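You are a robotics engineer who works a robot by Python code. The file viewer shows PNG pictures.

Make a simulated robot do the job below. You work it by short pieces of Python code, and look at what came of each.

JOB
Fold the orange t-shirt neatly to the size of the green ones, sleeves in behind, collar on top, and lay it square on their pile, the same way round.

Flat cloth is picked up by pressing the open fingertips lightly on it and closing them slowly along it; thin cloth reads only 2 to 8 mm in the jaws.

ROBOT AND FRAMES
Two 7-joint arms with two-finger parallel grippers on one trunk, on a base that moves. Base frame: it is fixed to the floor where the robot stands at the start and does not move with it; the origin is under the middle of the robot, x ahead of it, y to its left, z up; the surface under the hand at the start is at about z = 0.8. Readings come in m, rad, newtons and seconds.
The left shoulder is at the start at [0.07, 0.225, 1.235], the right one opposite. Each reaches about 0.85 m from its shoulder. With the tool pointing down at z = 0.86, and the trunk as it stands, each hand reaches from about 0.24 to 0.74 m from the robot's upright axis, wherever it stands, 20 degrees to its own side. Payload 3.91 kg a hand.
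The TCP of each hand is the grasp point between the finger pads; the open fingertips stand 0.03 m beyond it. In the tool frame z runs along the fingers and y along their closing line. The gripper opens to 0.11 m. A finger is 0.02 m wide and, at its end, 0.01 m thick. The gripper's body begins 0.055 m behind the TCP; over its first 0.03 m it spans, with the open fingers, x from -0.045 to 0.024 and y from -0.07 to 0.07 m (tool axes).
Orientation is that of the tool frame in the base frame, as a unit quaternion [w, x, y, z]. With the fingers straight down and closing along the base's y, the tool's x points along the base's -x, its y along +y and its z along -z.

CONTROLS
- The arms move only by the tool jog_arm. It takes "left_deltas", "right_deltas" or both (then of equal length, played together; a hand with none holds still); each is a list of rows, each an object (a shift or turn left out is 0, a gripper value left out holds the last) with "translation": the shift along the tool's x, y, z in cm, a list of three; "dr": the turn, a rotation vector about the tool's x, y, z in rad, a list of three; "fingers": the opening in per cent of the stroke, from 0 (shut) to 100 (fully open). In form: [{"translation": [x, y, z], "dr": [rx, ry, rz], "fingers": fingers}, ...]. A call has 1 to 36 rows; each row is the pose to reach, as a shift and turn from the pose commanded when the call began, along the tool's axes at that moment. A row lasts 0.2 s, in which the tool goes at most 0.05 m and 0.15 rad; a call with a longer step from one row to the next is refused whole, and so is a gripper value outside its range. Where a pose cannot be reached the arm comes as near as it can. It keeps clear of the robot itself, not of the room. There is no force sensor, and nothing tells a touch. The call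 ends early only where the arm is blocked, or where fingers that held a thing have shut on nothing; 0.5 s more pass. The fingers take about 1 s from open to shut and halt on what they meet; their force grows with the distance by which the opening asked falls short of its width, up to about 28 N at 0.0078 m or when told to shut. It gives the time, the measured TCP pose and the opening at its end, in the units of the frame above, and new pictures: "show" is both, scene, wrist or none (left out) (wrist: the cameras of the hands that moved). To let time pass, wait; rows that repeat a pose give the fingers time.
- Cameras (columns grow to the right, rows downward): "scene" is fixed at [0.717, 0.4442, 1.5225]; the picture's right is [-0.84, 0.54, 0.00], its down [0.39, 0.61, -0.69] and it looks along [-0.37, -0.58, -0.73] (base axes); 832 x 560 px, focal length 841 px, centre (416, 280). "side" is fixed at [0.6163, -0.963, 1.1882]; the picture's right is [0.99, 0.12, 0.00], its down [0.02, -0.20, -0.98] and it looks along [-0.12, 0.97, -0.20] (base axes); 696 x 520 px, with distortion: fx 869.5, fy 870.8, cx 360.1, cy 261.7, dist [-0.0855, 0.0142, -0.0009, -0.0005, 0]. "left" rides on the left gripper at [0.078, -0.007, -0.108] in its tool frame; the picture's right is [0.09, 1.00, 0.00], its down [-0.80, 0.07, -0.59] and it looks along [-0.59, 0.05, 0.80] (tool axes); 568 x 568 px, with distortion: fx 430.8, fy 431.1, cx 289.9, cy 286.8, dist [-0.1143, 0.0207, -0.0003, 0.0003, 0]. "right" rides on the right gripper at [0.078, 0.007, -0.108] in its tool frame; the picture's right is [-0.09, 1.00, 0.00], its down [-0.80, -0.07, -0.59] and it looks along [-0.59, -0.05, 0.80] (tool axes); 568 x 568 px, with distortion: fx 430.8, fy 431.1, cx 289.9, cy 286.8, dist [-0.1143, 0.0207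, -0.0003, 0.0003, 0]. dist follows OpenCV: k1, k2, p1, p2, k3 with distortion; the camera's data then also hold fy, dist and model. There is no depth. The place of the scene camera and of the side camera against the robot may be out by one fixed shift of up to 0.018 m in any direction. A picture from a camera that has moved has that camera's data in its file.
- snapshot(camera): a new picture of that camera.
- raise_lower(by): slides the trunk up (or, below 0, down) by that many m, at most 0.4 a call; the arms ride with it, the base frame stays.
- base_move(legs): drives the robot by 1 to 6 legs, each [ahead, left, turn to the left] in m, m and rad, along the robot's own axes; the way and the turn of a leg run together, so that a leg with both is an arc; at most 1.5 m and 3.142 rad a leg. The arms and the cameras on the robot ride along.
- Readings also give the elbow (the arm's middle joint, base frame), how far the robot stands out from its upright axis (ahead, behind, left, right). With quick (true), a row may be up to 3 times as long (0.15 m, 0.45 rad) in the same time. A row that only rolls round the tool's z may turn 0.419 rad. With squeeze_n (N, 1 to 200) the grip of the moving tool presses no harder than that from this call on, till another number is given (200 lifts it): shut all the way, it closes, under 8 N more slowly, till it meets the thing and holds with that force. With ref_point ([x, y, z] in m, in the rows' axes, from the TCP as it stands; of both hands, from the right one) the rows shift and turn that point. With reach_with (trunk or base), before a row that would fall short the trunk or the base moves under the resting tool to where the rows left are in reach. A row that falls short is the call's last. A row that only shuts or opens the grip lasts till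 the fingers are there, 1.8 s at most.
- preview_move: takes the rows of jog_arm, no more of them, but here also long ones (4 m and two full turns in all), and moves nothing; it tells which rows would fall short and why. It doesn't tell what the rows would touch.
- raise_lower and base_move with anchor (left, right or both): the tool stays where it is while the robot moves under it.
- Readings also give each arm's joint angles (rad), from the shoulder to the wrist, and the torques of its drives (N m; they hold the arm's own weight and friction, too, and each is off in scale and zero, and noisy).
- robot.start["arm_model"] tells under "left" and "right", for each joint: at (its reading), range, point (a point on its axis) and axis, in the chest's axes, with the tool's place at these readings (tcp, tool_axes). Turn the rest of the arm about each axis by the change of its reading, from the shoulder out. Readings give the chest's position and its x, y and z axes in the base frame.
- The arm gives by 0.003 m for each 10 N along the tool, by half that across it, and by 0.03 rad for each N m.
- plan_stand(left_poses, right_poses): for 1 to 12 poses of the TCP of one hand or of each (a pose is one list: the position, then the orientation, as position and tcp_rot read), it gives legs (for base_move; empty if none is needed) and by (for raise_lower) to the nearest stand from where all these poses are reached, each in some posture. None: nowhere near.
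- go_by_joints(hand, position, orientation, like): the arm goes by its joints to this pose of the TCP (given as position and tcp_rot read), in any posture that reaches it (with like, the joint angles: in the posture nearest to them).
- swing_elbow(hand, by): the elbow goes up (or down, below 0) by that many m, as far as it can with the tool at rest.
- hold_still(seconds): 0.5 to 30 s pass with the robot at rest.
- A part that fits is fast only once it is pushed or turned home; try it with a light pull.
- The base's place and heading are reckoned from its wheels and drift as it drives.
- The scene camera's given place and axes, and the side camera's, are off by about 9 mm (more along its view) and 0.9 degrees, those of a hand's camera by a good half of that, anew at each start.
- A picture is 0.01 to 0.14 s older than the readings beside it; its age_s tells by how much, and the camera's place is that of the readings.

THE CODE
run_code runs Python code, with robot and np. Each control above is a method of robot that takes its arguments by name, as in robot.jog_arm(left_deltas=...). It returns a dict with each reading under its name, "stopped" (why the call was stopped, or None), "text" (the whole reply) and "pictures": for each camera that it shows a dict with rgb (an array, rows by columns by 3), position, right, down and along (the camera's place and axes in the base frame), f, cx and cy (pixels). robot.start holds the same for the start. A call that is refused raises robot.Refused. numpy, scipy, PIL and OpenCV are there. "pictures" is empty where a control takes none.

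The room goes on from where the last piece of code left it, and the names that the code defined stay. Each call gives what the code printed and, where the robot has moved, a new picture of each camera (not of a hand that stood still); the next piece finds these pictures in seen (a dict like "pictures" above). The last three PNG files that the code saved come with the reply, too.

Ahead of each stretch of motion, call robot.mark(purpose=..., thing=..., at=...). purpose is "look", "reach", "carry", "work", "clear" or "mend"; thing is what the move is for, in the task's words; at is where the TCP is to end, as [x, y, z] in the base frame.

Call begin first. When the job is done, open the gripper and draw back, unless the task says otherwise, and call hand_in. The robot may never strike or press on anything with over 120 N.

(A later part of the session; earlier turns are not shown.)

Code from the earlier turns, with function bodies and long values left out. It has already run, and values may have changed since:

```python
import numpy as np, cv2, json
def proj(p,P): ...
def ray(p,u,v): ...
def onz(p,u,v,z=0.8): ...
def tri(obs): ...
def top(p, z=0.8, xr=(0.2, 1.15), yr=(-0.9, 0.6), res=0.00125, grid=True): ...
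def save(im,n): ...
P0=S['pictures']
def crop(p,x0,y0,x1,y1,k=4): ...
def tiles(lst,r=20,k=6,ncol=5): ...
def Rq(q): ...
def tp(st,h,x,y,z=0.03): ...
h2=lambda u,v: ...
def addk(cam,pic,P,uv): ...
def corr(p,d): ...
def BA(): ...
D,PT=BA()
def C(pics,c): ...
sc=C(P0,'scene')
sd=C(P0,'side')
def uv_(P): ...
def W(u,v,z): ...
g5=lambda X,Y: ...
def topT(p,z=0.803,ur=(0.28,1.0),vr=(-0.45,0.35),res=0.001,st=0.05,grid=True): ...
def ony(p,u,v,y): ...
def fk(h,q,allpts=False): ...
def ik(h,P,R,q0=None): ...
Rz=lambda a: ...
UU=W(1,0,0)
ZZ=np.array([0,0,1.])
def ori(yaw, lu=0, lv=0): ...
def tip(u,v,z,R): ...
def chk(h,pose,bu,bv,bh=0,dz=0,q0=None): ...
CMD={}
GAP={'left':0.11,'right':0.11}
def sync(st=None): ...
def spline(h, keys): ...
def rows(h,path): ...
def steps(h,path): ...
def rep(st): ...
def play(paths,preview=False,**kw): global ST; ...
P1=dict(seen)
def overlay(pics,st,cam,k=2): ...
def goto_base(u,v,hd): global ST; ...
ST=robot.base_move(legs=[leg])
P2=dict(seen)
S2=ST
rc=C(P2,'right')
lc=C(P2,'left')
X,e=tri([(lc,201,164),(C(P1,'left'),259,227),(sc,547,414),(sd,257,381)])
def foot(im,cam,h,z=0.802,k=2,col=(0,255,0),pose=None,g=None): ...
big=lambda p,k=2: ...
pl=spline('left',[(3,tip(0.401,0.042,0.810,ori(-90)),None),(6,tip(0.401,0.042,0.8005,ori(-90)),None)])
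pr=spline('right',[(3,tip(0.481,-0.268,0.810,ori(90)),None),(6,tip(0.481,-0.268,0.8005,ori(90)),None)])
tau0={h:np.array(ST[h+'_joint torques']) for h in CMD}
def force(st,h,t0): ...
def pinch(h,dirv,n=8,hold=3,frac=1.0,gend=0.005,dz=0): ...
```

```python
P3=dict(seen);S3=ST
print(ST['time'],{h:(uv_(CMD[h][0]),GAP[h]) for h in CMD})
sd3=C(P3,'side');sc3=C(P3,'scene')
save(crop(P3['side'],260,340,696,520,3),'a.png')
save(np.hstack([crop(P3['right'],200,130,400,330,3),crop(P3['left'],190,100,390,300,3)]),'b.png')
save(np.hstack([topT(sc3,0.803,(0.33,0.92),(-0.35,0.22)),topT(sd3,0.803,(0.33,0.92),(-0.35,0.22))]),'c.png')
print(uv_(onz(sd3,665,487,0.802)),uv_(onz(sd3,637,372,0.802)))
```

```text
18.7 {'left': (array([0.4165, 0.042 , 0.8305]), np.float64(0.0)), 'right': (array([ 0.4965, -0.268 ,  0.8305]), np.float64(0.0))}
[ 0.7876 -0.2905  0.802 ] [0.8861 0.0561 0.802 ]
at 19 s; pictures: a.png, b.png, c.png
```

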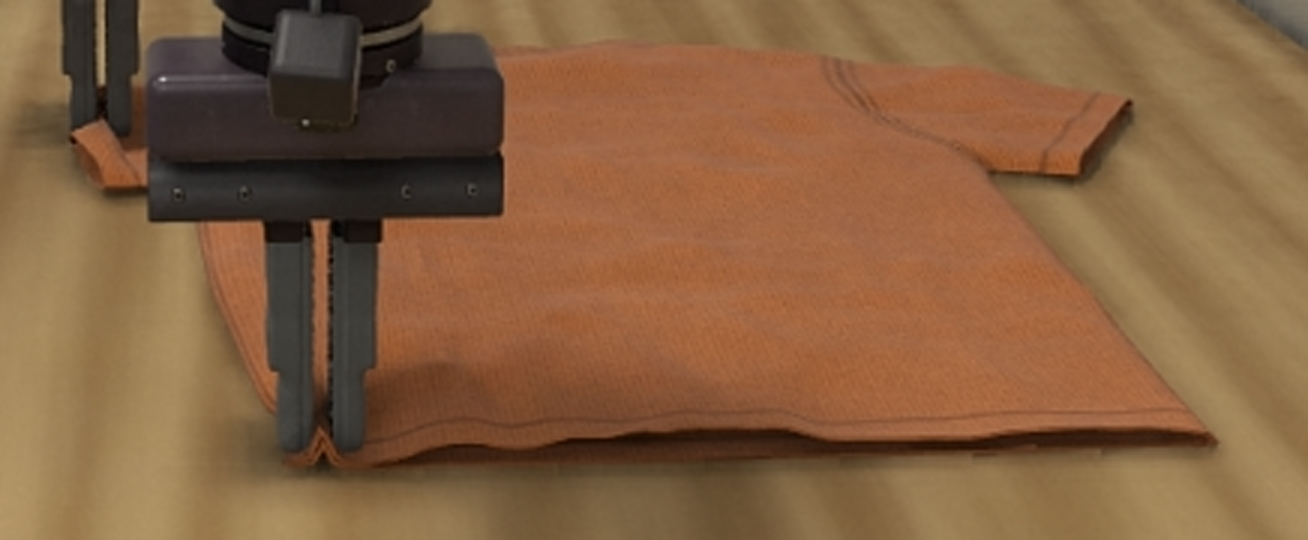

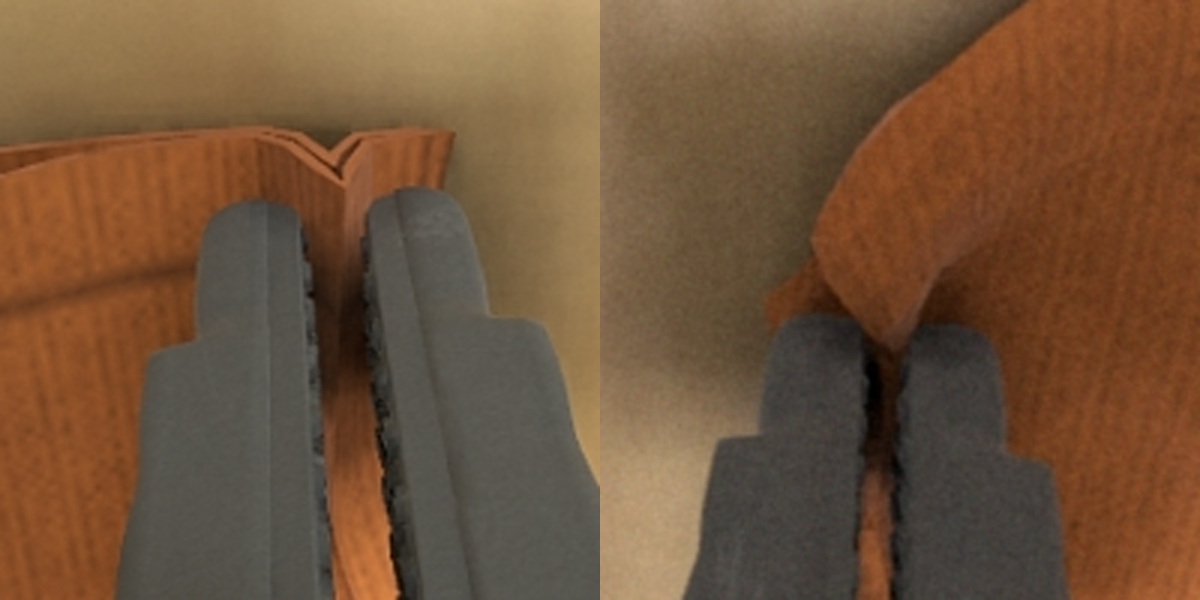

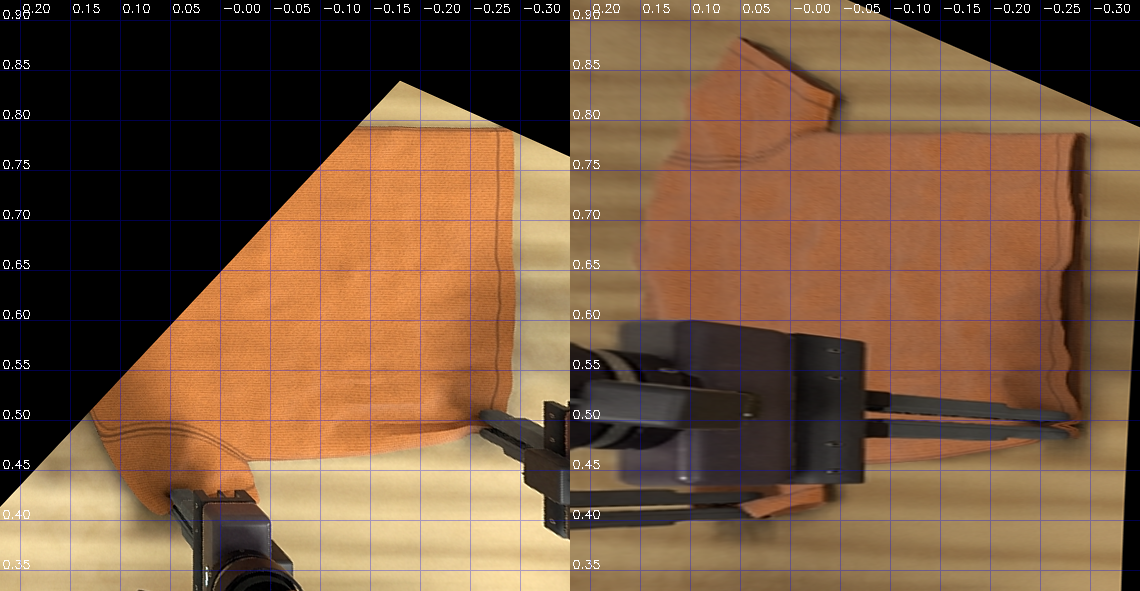

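```python
def tipof(pose): return uv_(pose[0]+0.03*pose[1][:,2])
def arc(h,uend,vend,zend,k,yaw,lean,n=20,lean0=0,axis='u'):
    u0,v0,z0=tipof(CMD[h]); out=[]
    for i in range(1,n+1):
        s=i/n; s=s*s*(3-2*s)*0.6+0.4*s; th=np.pi*s; w=(1-np.cos(th))/2
        r=np.hypot(uend-u0,vend-v0)/2
        z=z0+k*r*np.sin(th)+(zend-z0)*s
        l=lean0+(lean-lean0)*s
        out.append(tip(u0+(uend-u0)*w,v0+(vend-v0)*w,z,ori(yaw,l) if axis=='u' else ori(yaw,0,l))+(GAP[h],))
    return out
pl=arc('left',0.643,0.042,0.816,0.8,-90,15); pr=arc('right',0.565,-0.268,0.814,1.0,90,30)
r=play({'left':pl,'right':pr},preview=True)
if 'every row is in reach' in r['text']:
    robot.mark(purpose='work',thing='orange t-shirt, near side and sleeve',at=pl[-1][0].tolist())
    r=play({'left':pl,'right':pr})
```

```text
{'left': array([0.024, 0.017]), 'right': array([0.008, 0.034])}
every row is in reach
left tip [0.643  0.0426 0.8164] err [-0.      0.0004  0.0004] rot err 0.0056 gap 0.0036 
   q [1.574, 0.164, -2.231, 0.862, -1.251, 0.586, 0.712] tau [19.69, 1.02, 4.73, -2.71, -0.38, 0.16, 0.08] elbow [0.429, 0.215, 1.224]
right tip [ 0.5641 -0.2681  0.8145] err [-0.001  -0.0001  0.0005] rot err 0.0053 gap 0.005 
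   q [1.578, 0.093, -2.361, 0.929, -1.312, 0.843, 0.726] tau [18.3, 0.13, 4.47, -2.49, -0.7, 0.19, -0.04] elbow [0.514, -0.275, 1.2231]
t 25.2 stopped None base [0.1079, -0.1008, 0.168] chest [0.1153, -0.1007, 1.2347]
at 25 s; pictures: scene, right, left, side
```

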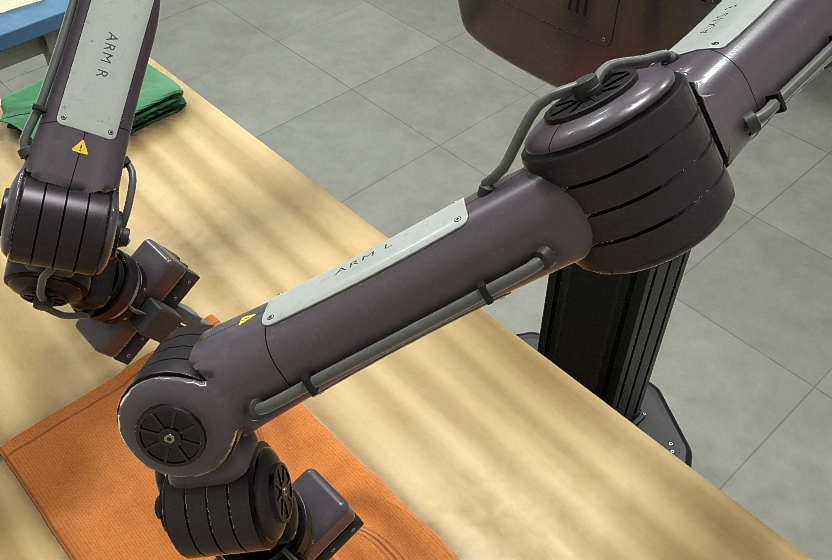

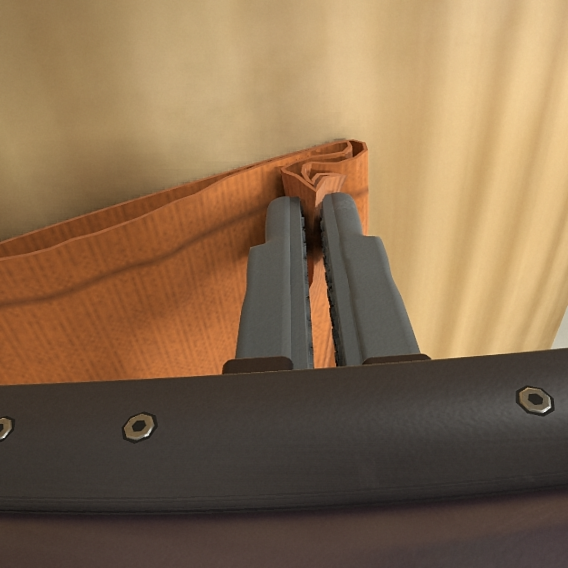

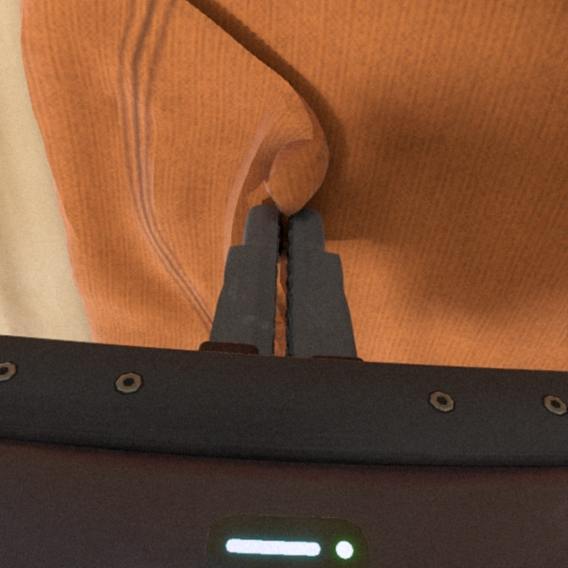

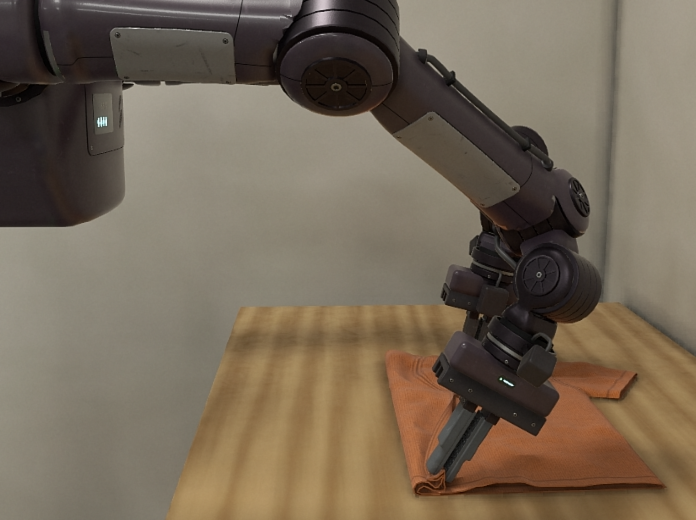

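```python
P4=dict(seen);S4=ST
sd4=C(P4,'side');sc4=C(P4,'scene');rc=C(P4,'right');lc=C(P4,'left')
save(crop(P4['side'],360,330,696,520,4),'a.png')
save(np.hstack([topT(c,0.806,(0.45,0.85),(-0.33,0.2)) for c in(sc4,sd4)]),'b.png')
save(np.hstack([topT(c,0.806,(0.45,0.85),(-0.33,0.2)) for c in(lc,rc)]),'c.png')
print('hem crease',uv_(onz(rc,367,143,0.806)),uv_(onz(rc,370,230,0.806)))
print('left',[uv_(onz(lc,*p,0.806)) for p in((22,30),(45,170),(93,342))])
print('side',[uv_(onz(sd4,*p,0.806)) for p in((386,356),(398,420),(414,491))],uv_(onz(sd4,665,487,0.802)))
```

```text
hem crease [ 0.5357 -0.2852  0.806 ] [ 0.5336 -0.25    0.806 ]
left [array([0.5346, 0.0987, 0.806 ]), array([0.5316, 0.0428, 0.806 ]), array([ 0.5354, -0.0591,  0.806 ])]
side [array([0.5458, 0.138 , 0.806 ]), array([ 0.5406, -0.107 ,  0.806 ]), array([ 0.5394, -0.2892,  0.806 ])] [ 0.7876 -0.2905  0.802 ]
at 25 s; pictures: a.png, b.png, c.png
```

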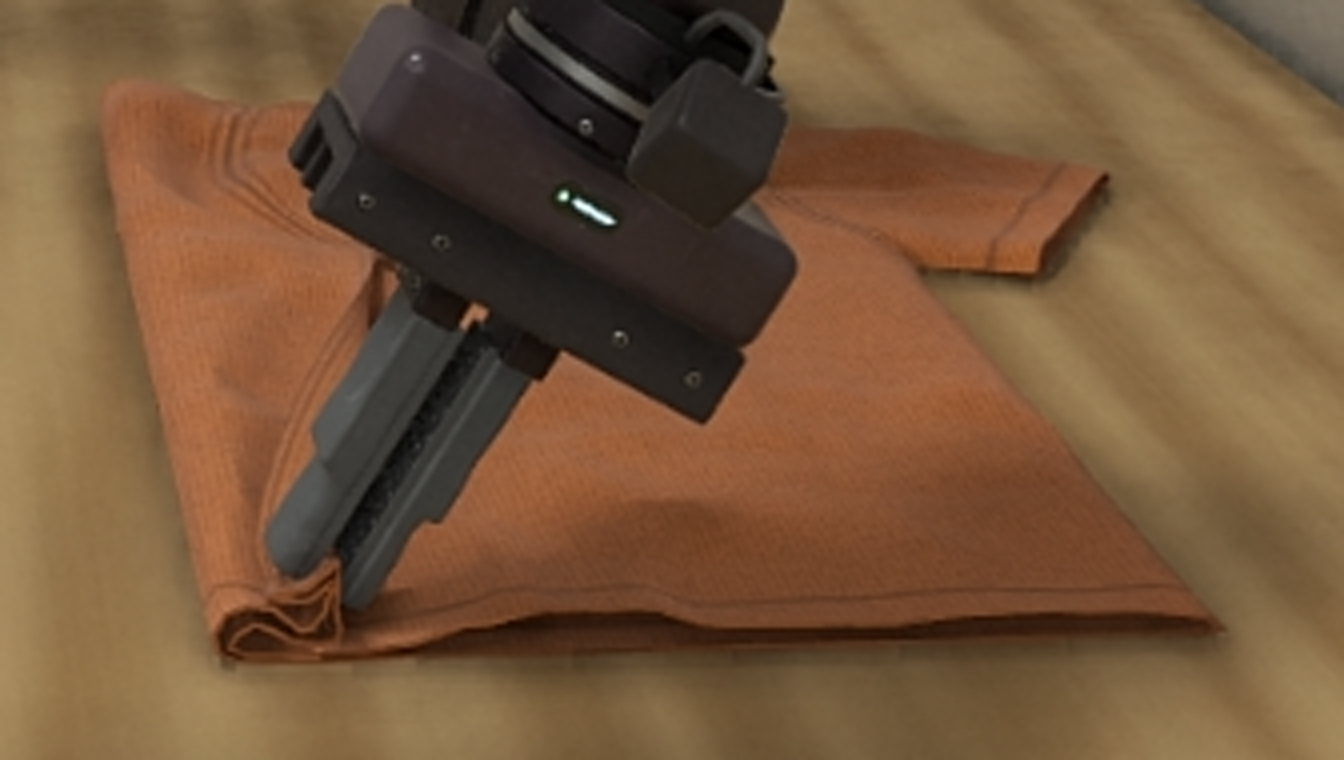

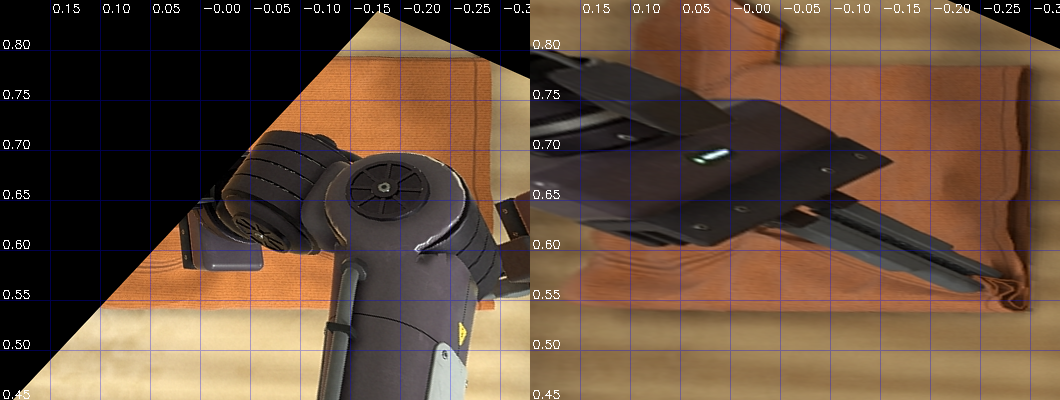

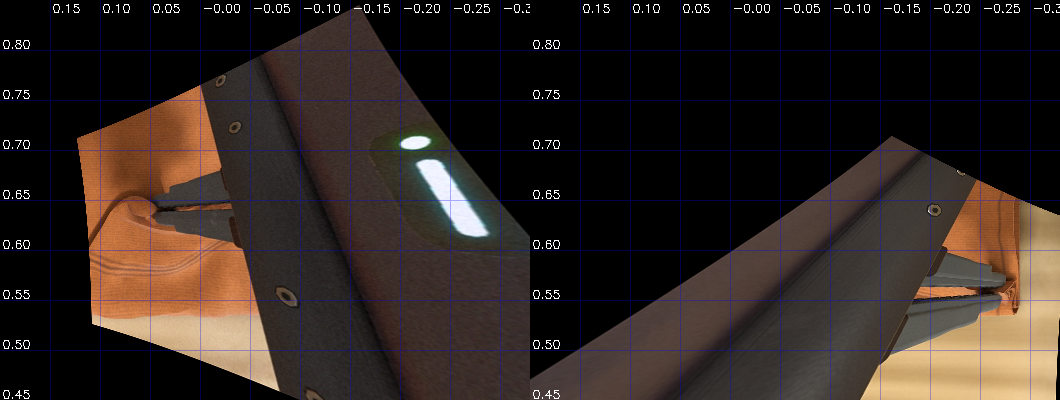

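```python
pl=spline('left',[(4,tip(0.656,0.042,0.818,ori(-90,8)),0.032),(9,tip(0.700,0.042,0.815,ori(-90,0)),0.036),(14,tip(0.715,0.042,0.88,ori(-90,-5)),0.036)])
pr=spline('right',[(4,tip(0.578,-0.268,0.819,ori(90,14)),0.032),(9,tip(0.620,-0.268,0.815,ori(90,0)),0.036),(14,tip(0.64,-0.268,0.88,ori(90,0)),0.036)])
r=play({'left':pl,'right':pr},preview=True)
if 'every row is in reach' in r['text']:
    robot.mark(purpose='clear',thing='orange t-shirt, near side and sleeve',at=pl[-1][0].tolist())
    r=play({'left':pl,'right':pr})
```

```text
{'left': array([0.019, 0.04 ]), 'right': array([0.02 , 0.092])}
every row is in reach
left tip [0.714  0.0427 0.8794] err [-0.0009  0.0006 -0.0006] rot err 0.0045 gap 0.0349 
   q [1.733, 0.325, -2.135, 1.124, -1.107, 0.288, 0.85] tau [18.87, 0.48, 6.41, -2.79, 0.08, -0.07, 0.05] elbow [0.41, 0.258, 1.271]
right tip [ 0.6391 -0.2681  0.8809] err [-0.001  -0.0001  0.0009] rot err 0.0033 gap 0.036 
   q [1.794, 0.408, -2.128, 1.422, -1.131, 0.265, 1.012] tau [16.8, -0.75, 7.39, -2.15, -0.18, 0.03, -0.12] elbow [0.507, -0.367, 1.287]
t 29.1 stopped None base [0.1079, -0.1008, 0.168] chest [0.1152, -0.1009, 1.234]
at 29 s; pictures: scene, right, left, side
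```

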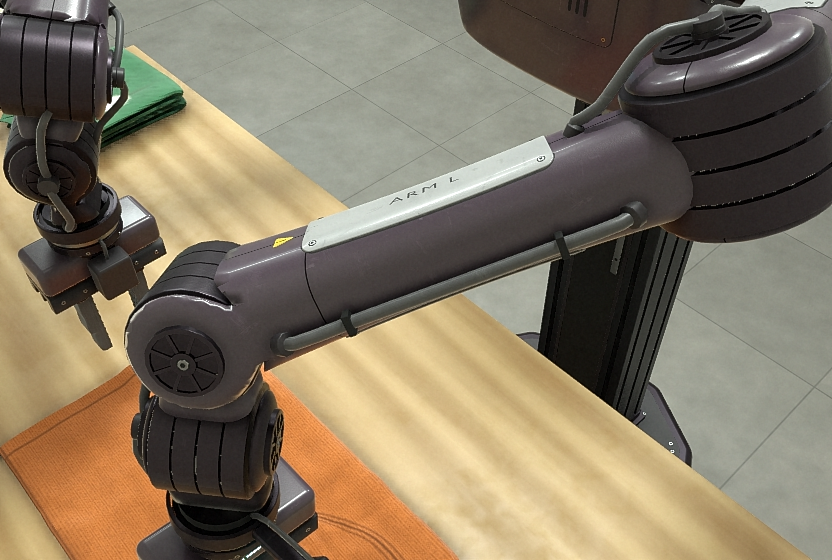

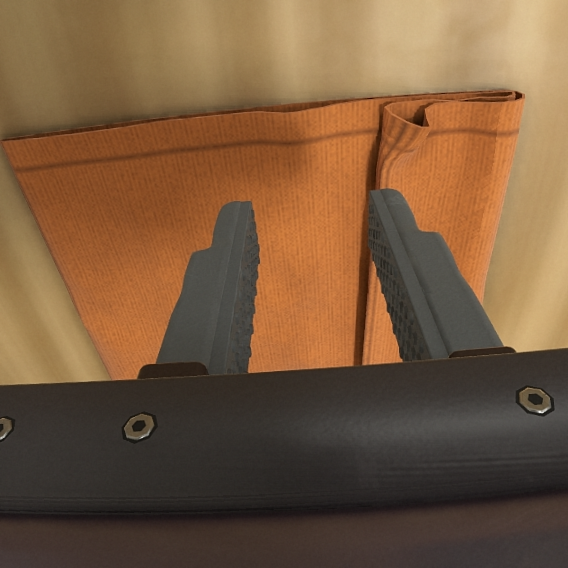

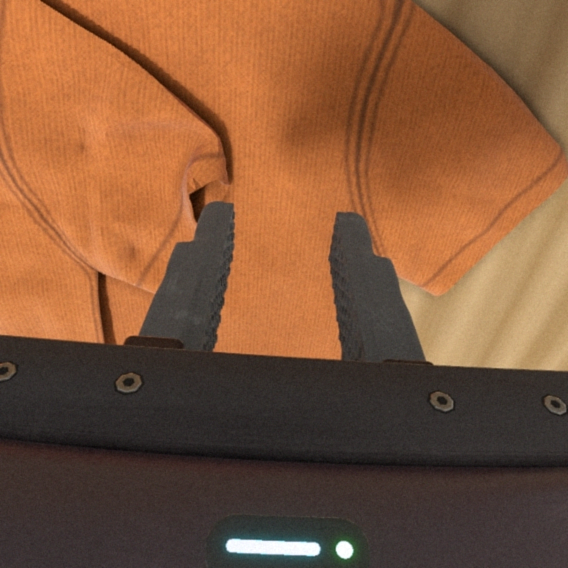

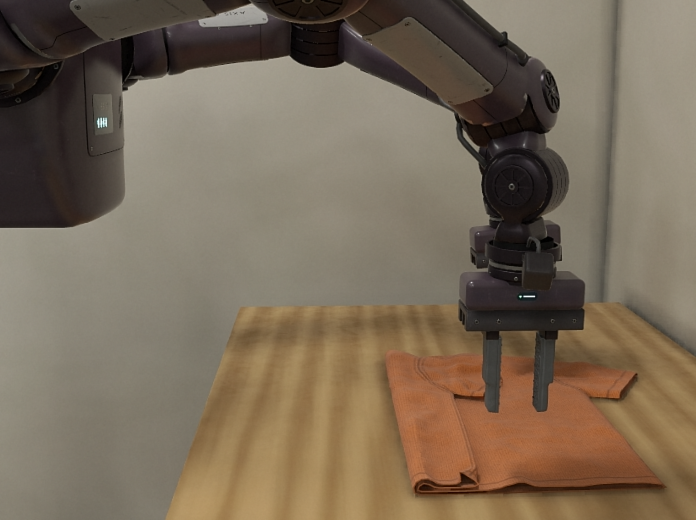

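```python
P5=dict(seen);S5=ST
sd5=C(P5,'side');sc5=C(P5,'scene');rc=C(P5,'right');lc=C(P5,'left')
save(crop(P5['side'],360,330,696,520,4),'a.png')
save(np.hstack([crop(P5['right'],340,60,540,230,4),crop(P5['left'],90,90,290,260,4)]),'b.png')
save(np.hstack([topT(c,0.806,(0.48,0.92),(-0.33,0.2)) for c in(lc,rc)]),'c.png')
print('hemF',uv_(onz(rc,2,139,0.802)),'crease',uv_(onz(rc,525,95,0.806)),'slvFup',uv_(onz(lc,567,160,0.802)),'slvFlo',uv_(onz(lc,437,296,0.802)))
```

```text
hemF [ 0.789  -0.2878  0.802 ] crease [ 0.5376 -0.2851  0.806 ] slvFup [0.8798 0.0529 0.802 ] slvFlo [ 0.8288 -0.0451  0.802 ]
at 29 s; pictures: a.png, b.png, c.png
```

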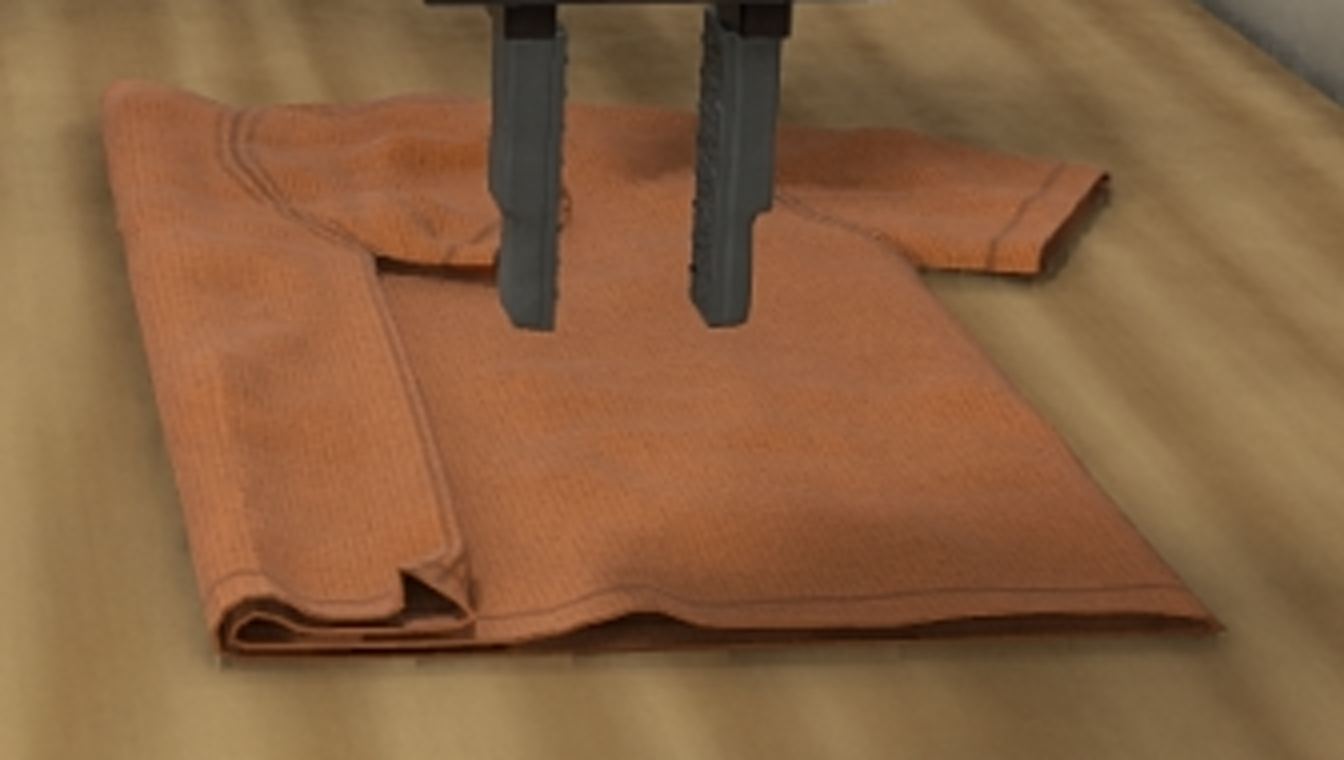

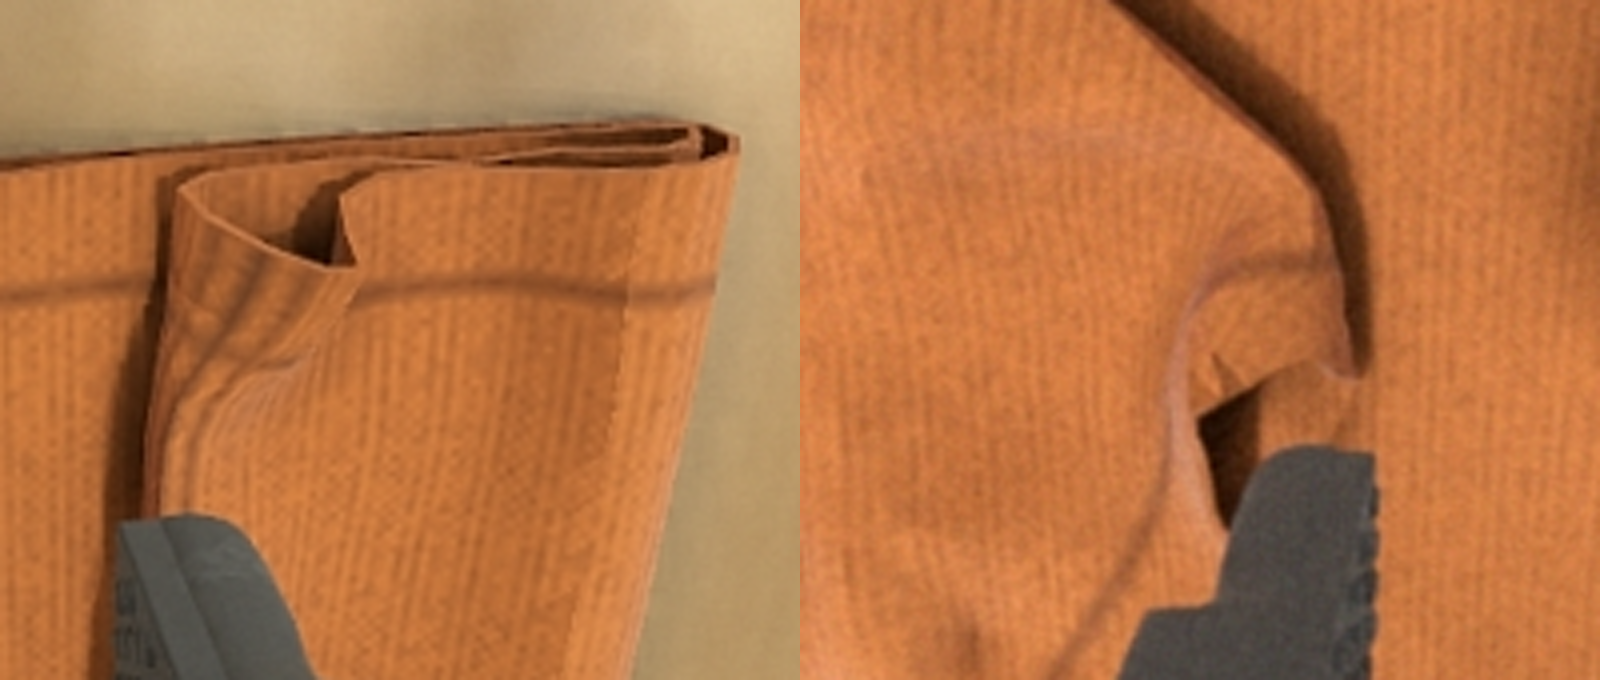

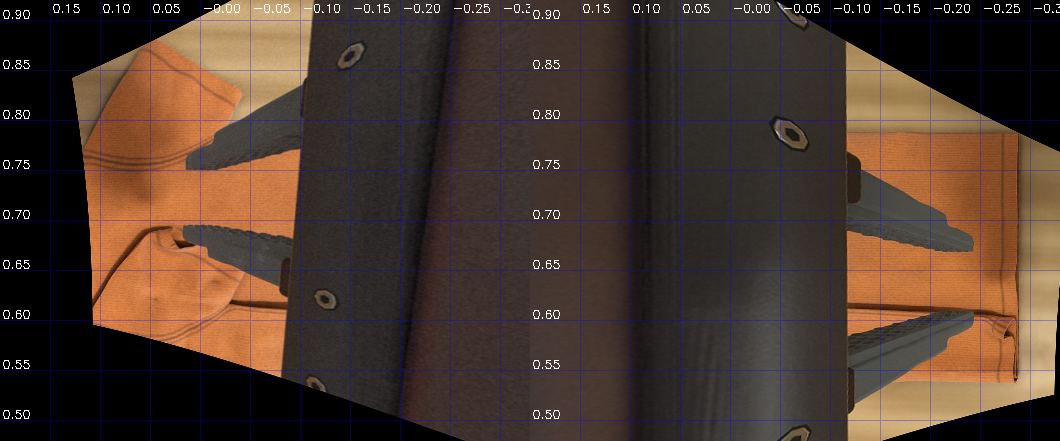

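```python
robot.mark(purpose='reach',thing='orange t-shirt, far sleeve and hem corner',at=W(0.85,0.044,0.835).tolist())
leg=goto_base(0.22,-0.12,0);print(leg)
ST=robot.base_move(legs=[leg]);sync();rep(ST)
pl=spline('left',[(5,tip(0.849,0.044,0.830,ori(-90)),0.036)])
pr=spline('right',[(5,tip(0.768,-0.270,0.830,ori(90)),0.036)])
r=play({'left':pl,'right':pr})
```

```text
[0.13124902872467975, -0.0015660327467670412, 0.006532925199432937]
left tip [0.84   0.0443 0.8793] err [0. 0. 0.] rot err 0.0 gap 0.0349 
   q [1.735, 0.326, -2.133, 1.127, -1.105, 0.284, 0.852] tau [19.87, 1.19, 6.88, -2.39, 0.02, -0.16, 0.1] elbow [0.532, 0.281, 1.271]
right tip [ 0.7666 -0.2663  0.8797] err [0. 0. 0.] rot err 0.0 gap 0.036 
   q [1.792, 0.407, -2.128, 1.421, -1.131, 0.265, 1.012] tau [17.81, 0.36, 7.72, -1.76, -0.19, -0.15, -0.05] elbow [0.633, -0.344, 1.286]
t 31.1 stopped None base [0.2399, -0.0795, 0.174] chest [0.2407, -0.0804, 1.2339]
left tip [0.8492 0.0437 0.8308] err [ 0.0003 -0.0003  0.0008] rot err 0.006 gap 0.0349 
   q [1.593, 0.161, -2.204, 0.796, -1.105, 0.44, 0.737] tau [20.85, 1.24, 4.93, -3.11, 0.07, -0.09, 0.11] elbow [0.552, 0.236, 1.229]
right tip [ 0.7672 -0.2701  0.8303] err [-0.0008 -0.0002  0.0003] rot err 0.006 gap 0.036 
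   q [1.689, 0.386, -2.152, 1.351, -1.061, 0.215, 0.986] tau [16.96, -0.18, 7.11, -1.91, -0.04, -0.03, -0.12] elbow [0.638, -0.337, 1.257]
t 32.6 stopped None base [0.2401, -0.0795, 0.174] chest [0.2401, -0.0807, 1.234]
at 33 s; pictures: scene, right, left, side
```

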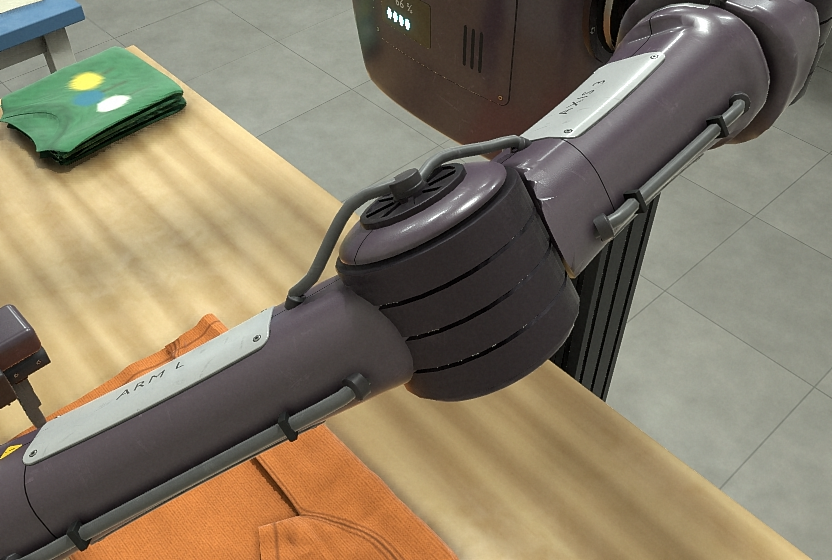

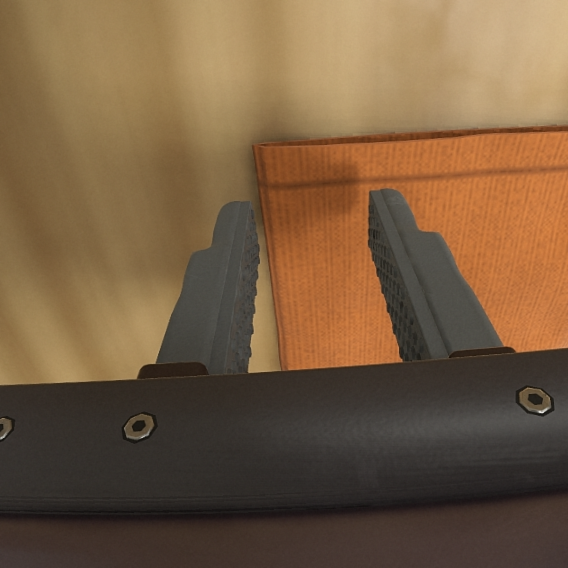

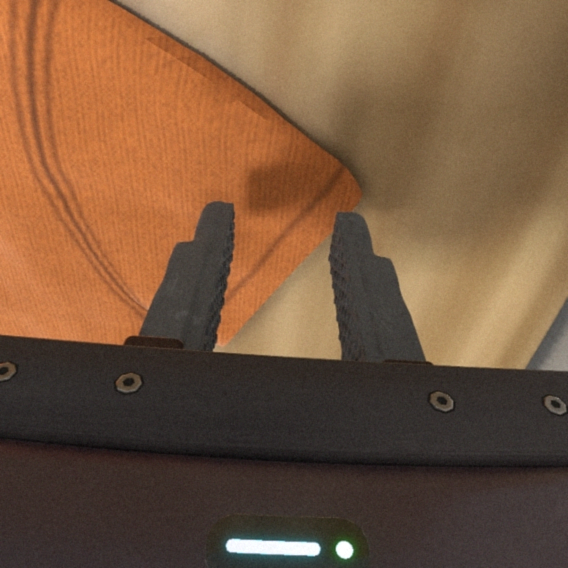

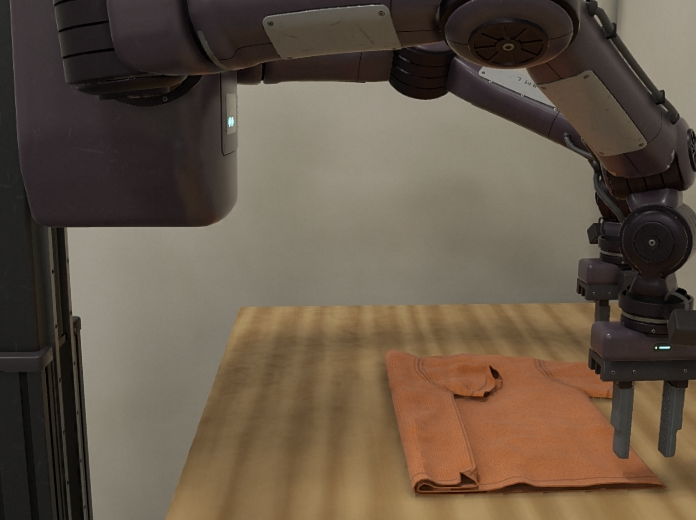

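```python
P6=dict(seen);S6=ST
rc=C(P6,'right');lc=C(P6,'left')
print('hemF',uv_(onz(rc,252,145,0.802)),uv_(onz(rc,280,368,0.802)),'slvFup',uv_(onz(lc,363,196,0.802)))
save(np.hstack([foot(big(lc),lc,'left')[100:700,200:900],foot(big(rc),rc,'right')[100:700,200:900]]),'a.png')
save(overlay(P6,S6,'side',3)[900:1560,1100:2088],'c.png')
```

```text
hemF [ 0.7873 -0.2877  0.802 ] [ 0.7886 -0.171   0.802 ] slvFup [0.8819 0.0469 0.802 ]
at 33 s; pictures: a.png, c.png
```

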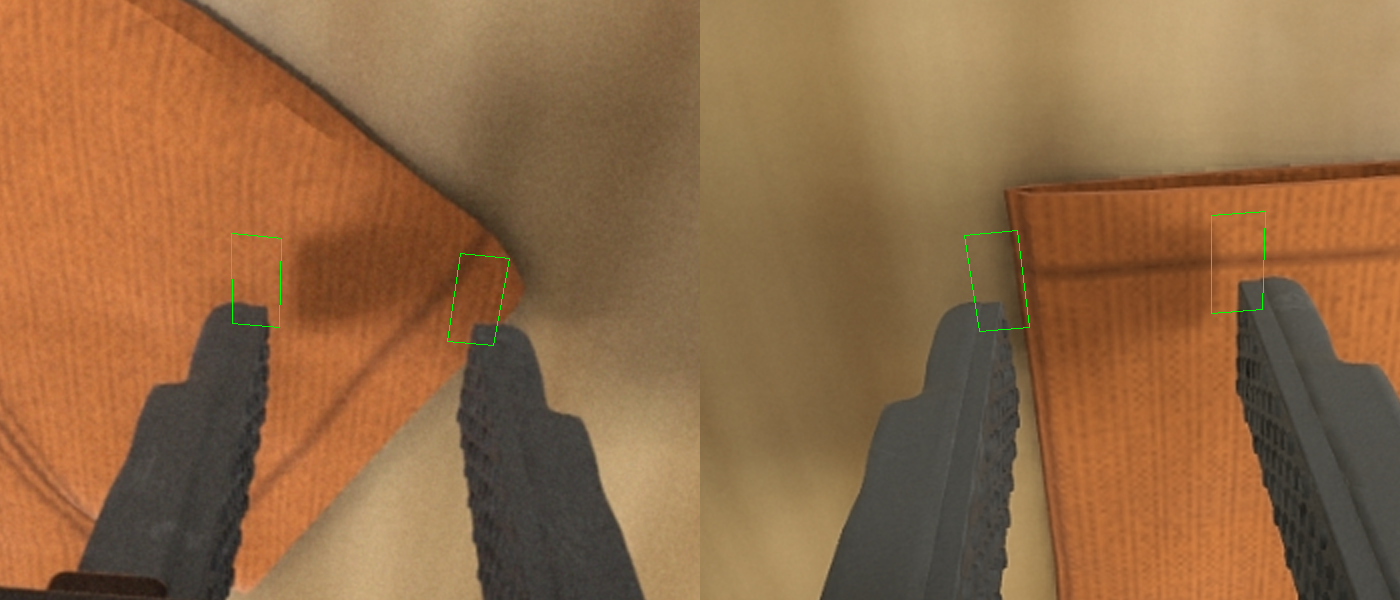

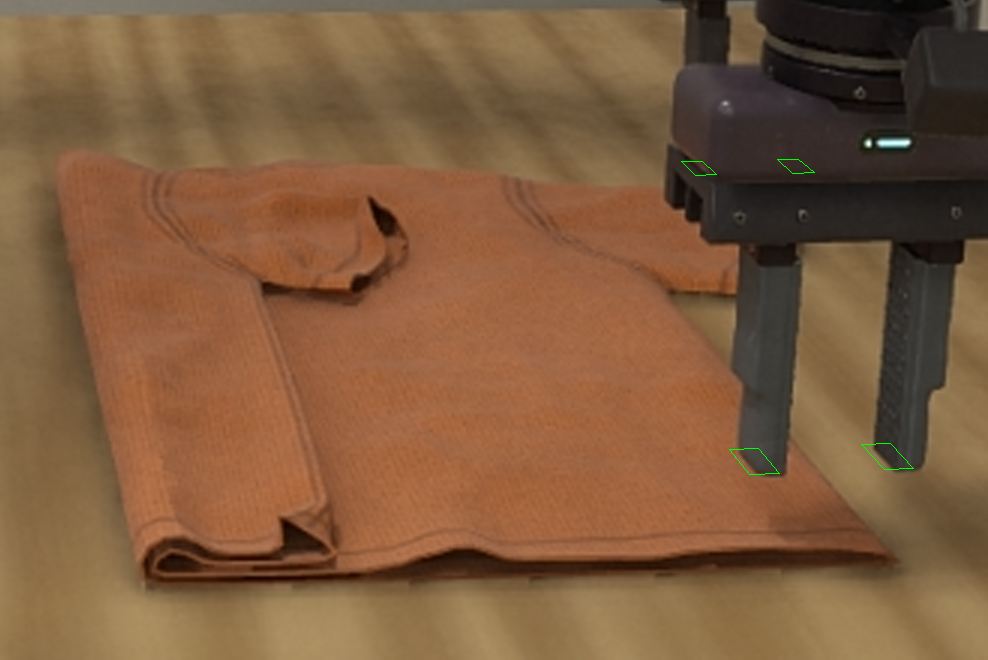

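```python
pl=spline('left',[(3,tip(0.849,0.042,0.808,ori(-90)),None),(5,tip(0.849,0.042,0.8005,ori(-90)),None)])
pr=spline('right',[(3,tip(0.7645,-0.270,0.808,ori(90)),None),(5,tip(0.7645,-0.270,0.8005,ori(90)),None)])
r=play({'left':pl,'right':pr})
ok=all(0.001<(ST[h+'_position'][2]-CMD[h][0][2])<0.005 for h in CMD);print(ok)
if ok: r=play({'left':pinch('left',-UU,n=7,hold=0,frac=1.1),'right':pinch('right',-UU,n=7,hold=0,frac=1.1)})
```

```text
left tip [0.8496 0.0414 0.8027] err [ 0.0006 -0.0006  0.0022] rot err 0.0044 gap 0.0349 
   q [1.524, 0.119, -2.224, 0.709, -1.068, 0.445, 0.726] tau [18.61, 0.34, 3.62, -3.18, 0.05, -0.02, 0.02] elbow [0.554, 0.224, 1.208]
right tip [ 0.7641 -0.2701  0.803 ] err [-0.0004 -0.0002  0.0025] rot err 0.0056 gap 0.036 
   q [1.63, 0.37, -2.162, 1.314, -1.025, 0.187, 0.977] tau [14.92, -0.86, 5.93, -1.14, 0.15, 0.01, -0.11] elbow [0.639, -0.333, 1.24]
t 33.7 stopped None base [0.2401, -0.0795, 0.174] chest [0.2393, -0.0809, 1.2342]
True
left tip [0.8317 0.0415 0.8026] err [-0.0003 -0.0005  0.0021] rot err 0.0029 gap 0.0022 
   q [1.536, 0.215, -2.128, 0.867, -1.093, 0.319, 0.744] tau [17.88, 0.29, 4.58, -2.2, -0.19, 0.01, 0.06] elbow [0.547, 0.25, 1.213]
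right tip [ 0.7475 -0.2697  0.8032] err [-0.0001  0.0003  0.0027] rot err 0.0082 gap 0.004 
   q [1.648, 0.403, -2.169, 1.405, -1.014, 0.148, 1.023] tau [15.03, -0.22, 6.1, -1.04, -0.2, -0.05, -0.09] elbow [0.637, -0.343, 1.244]
t 36.0 stopped None base [0.2401, -0.0795, 0.174] chest [0.239, -0.0808, 1.2338]
at 36 s; pictures: scene, right, left, side
```

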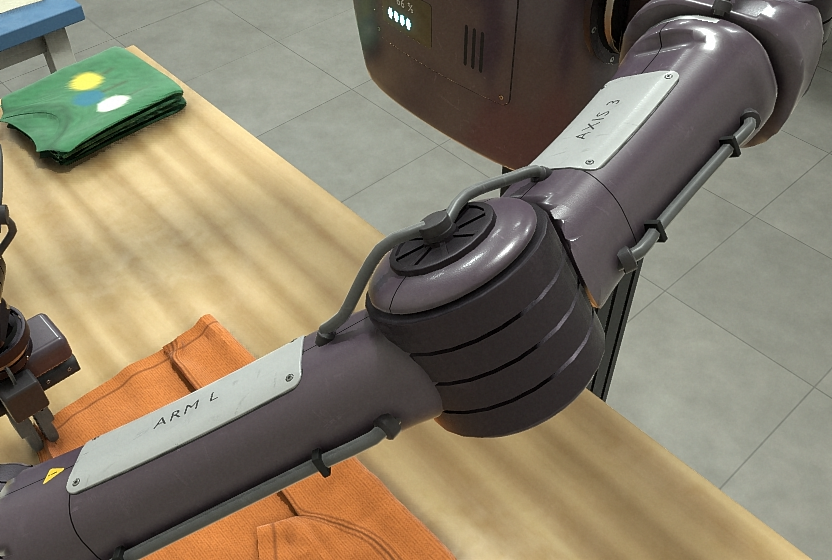

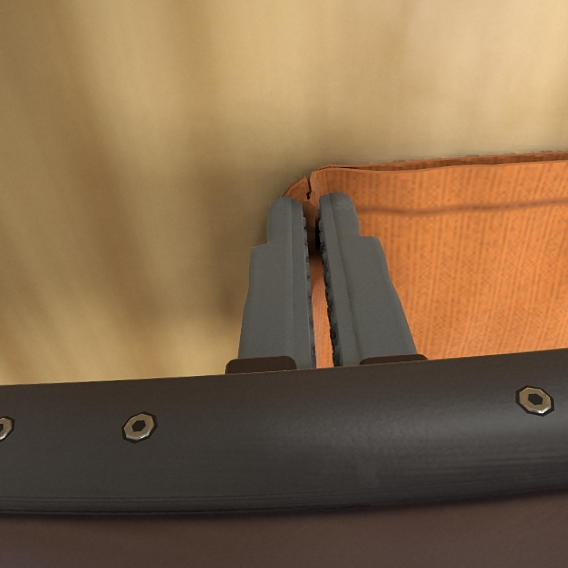

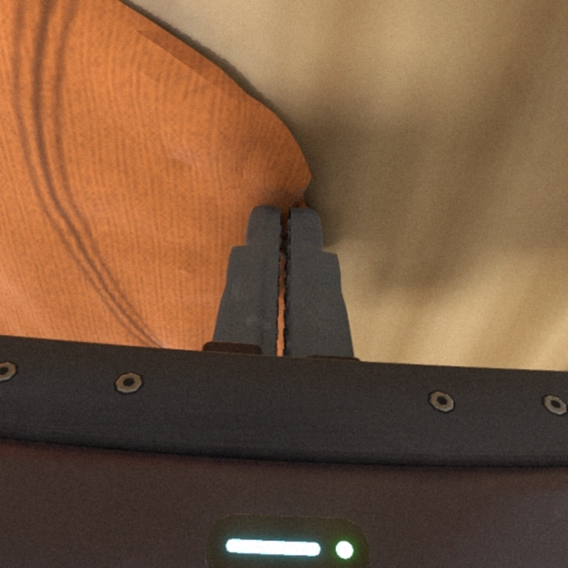

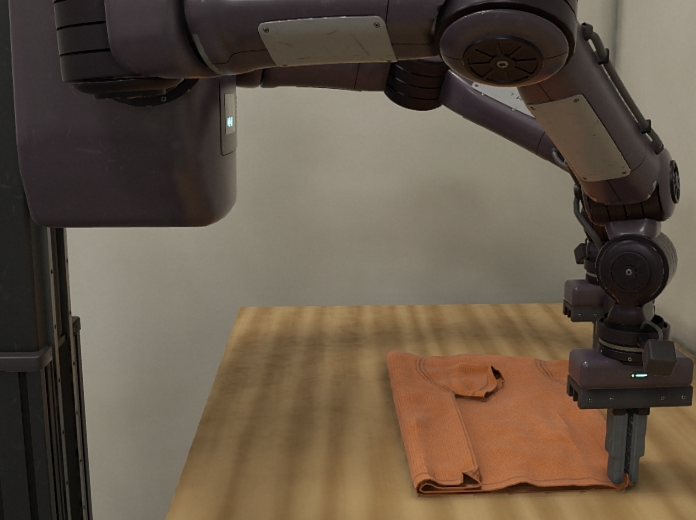

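```python
pl=arc('left',0.609,0.042,0.823,0.8,-90,-28); pr=arc('right',0.694,-0.270,0.814,1.0,90,-35)
r=play({'left':pl,'right':pr},preview=True)
if 'every row is in reach' in r['text']:
    robot.mark(purpose='work',thing='orange t-shirt, far side and sleeve',at=pl[-1][0].tolist())
    r=play({'left':pl,'right':pr})
```

```text
{'left': array([0.024, 0.032]), 'right': array([0.007, 0.04 ])}
every row is in reach
left tip [0.6095 0.0422 0.8236] err [0.0005 0.     0.0006] rot err 0.0049 gap 0.0022 
   q [1.573, 0.801, -2.189, 2.26, -0.925, -0.853, 1.279] tau [11.06, 0.18, 6.13, 2.21, 0.14, -0.42, 0.07] elbow [0.445, 0.391, 1.223]
right tip [ 0.6927 -0.27    0.8148] err [-0.0014  0.0001  0.0007] rot err 0.0052 gap 0.004 
   q [1.567, 0.705, -2.208, 2.047, -0.719, -0.857, 1.11] tau [12.39, -0.23, 6.9, 1.72, 0.25, -0.53, -0.08] elbow [0.608, -0.429, 1.222]
t 41.0 stopped None base [0.2401, -0.0795, 0.174] chest [0.2377, -0.0807, 1.2341]
at 41 s; pictures: scene, right, left, side
```

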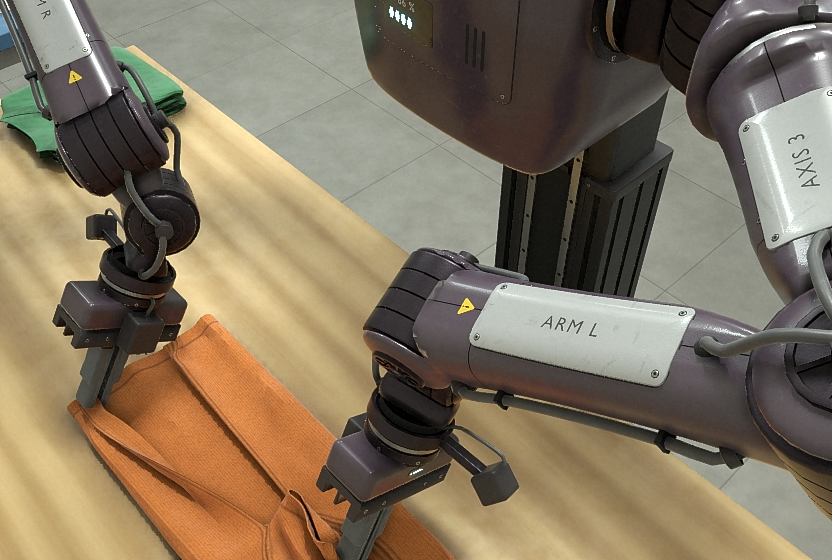

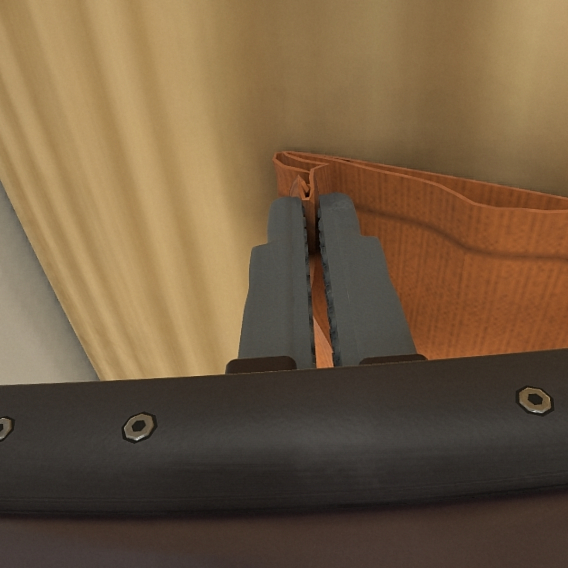

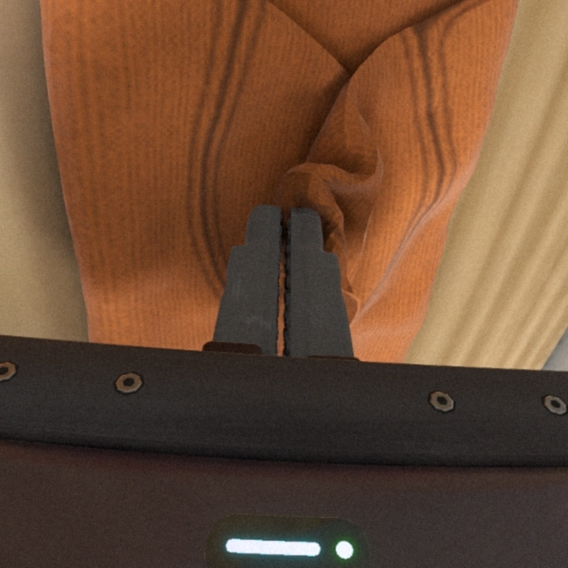

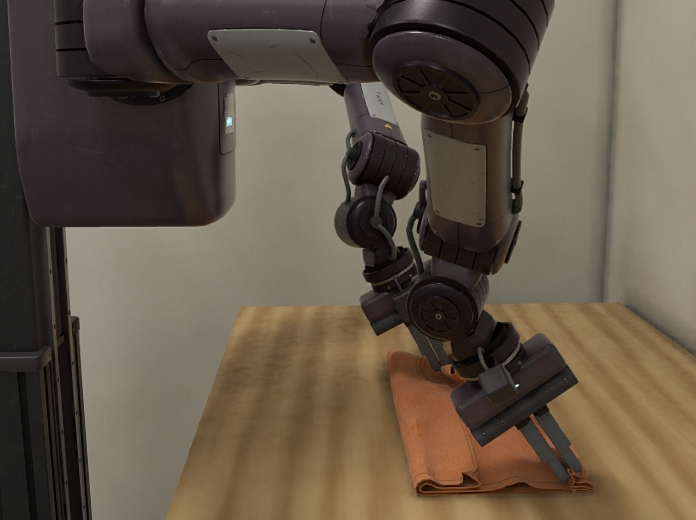

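```python
P7=dict(seen);S7=ST
sd7=C(P7,'side');sc7=C(P7,'scene');rc=C(P7,'right');lc=C(P7,'left')
save(crop(P7['scene'],40,290,480,560,3),'a.png')
save(np.hstack([topT(c,0.806,(0.48,0.80),(-0.33,0.2)) for c in(sc7,lc)]),'b.png')
save(crop(P7['side'],360,330,696,520,4),'c.png')
print('hem',uv_(onz(rc,273,156,0.806)),'side',uv_(onz(sd7,593,488,0.806)),uv_(onz(sd7,416,491,0.806)))
print('left far',[uv_(onz(lc,*p,0.806)) for p in((519,3),(470,170),(405,360))],'near',[uv_(onz(lc,*p,0.806)) for p in((41,3),(58,170),(88,335))])
print('scene far',[uv_(onz(sc7,*p,0.806)) for p in((67,407),(120,480),(180,558))],'near',[uv_(onz(sc7,*p,0.806)) for p in((210,314),(330,430),(458,558))])
```

```text
hem [ 0.7137 -0.286   0.806 ] side [ 0.7132 -0.2947  0.806 ] [ 0.5413 -0.2893  0.806 ]
left far [array([0.7237, 0.1232, 0.806 ]), array([0.7254, 0.0475, 0.806 ]), array([ 0.7254, -0.0885,  0.806 ])] near [array([0.5445, 0.1102, 0.806 ]), array([0.5413, 0.066 , 0.806 ]), array([0.5387, 0.0003, 0.806 ])]
scene far [array([ 0.719 , -0.2875,  0.806 ]), array([ 0.7218, -0.1753,  0.806 ]), array([ 0.7222, -0.0691,  0.806 ])] near [array([ 0.5423, -0.2942,  0.806 ]), array([ 0.5411, -0.0823,  0.806 ]), array([0.5428, 0.0993, 0.806 ])]
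at 41 s; pictures: a.png, b.png, c.png
```

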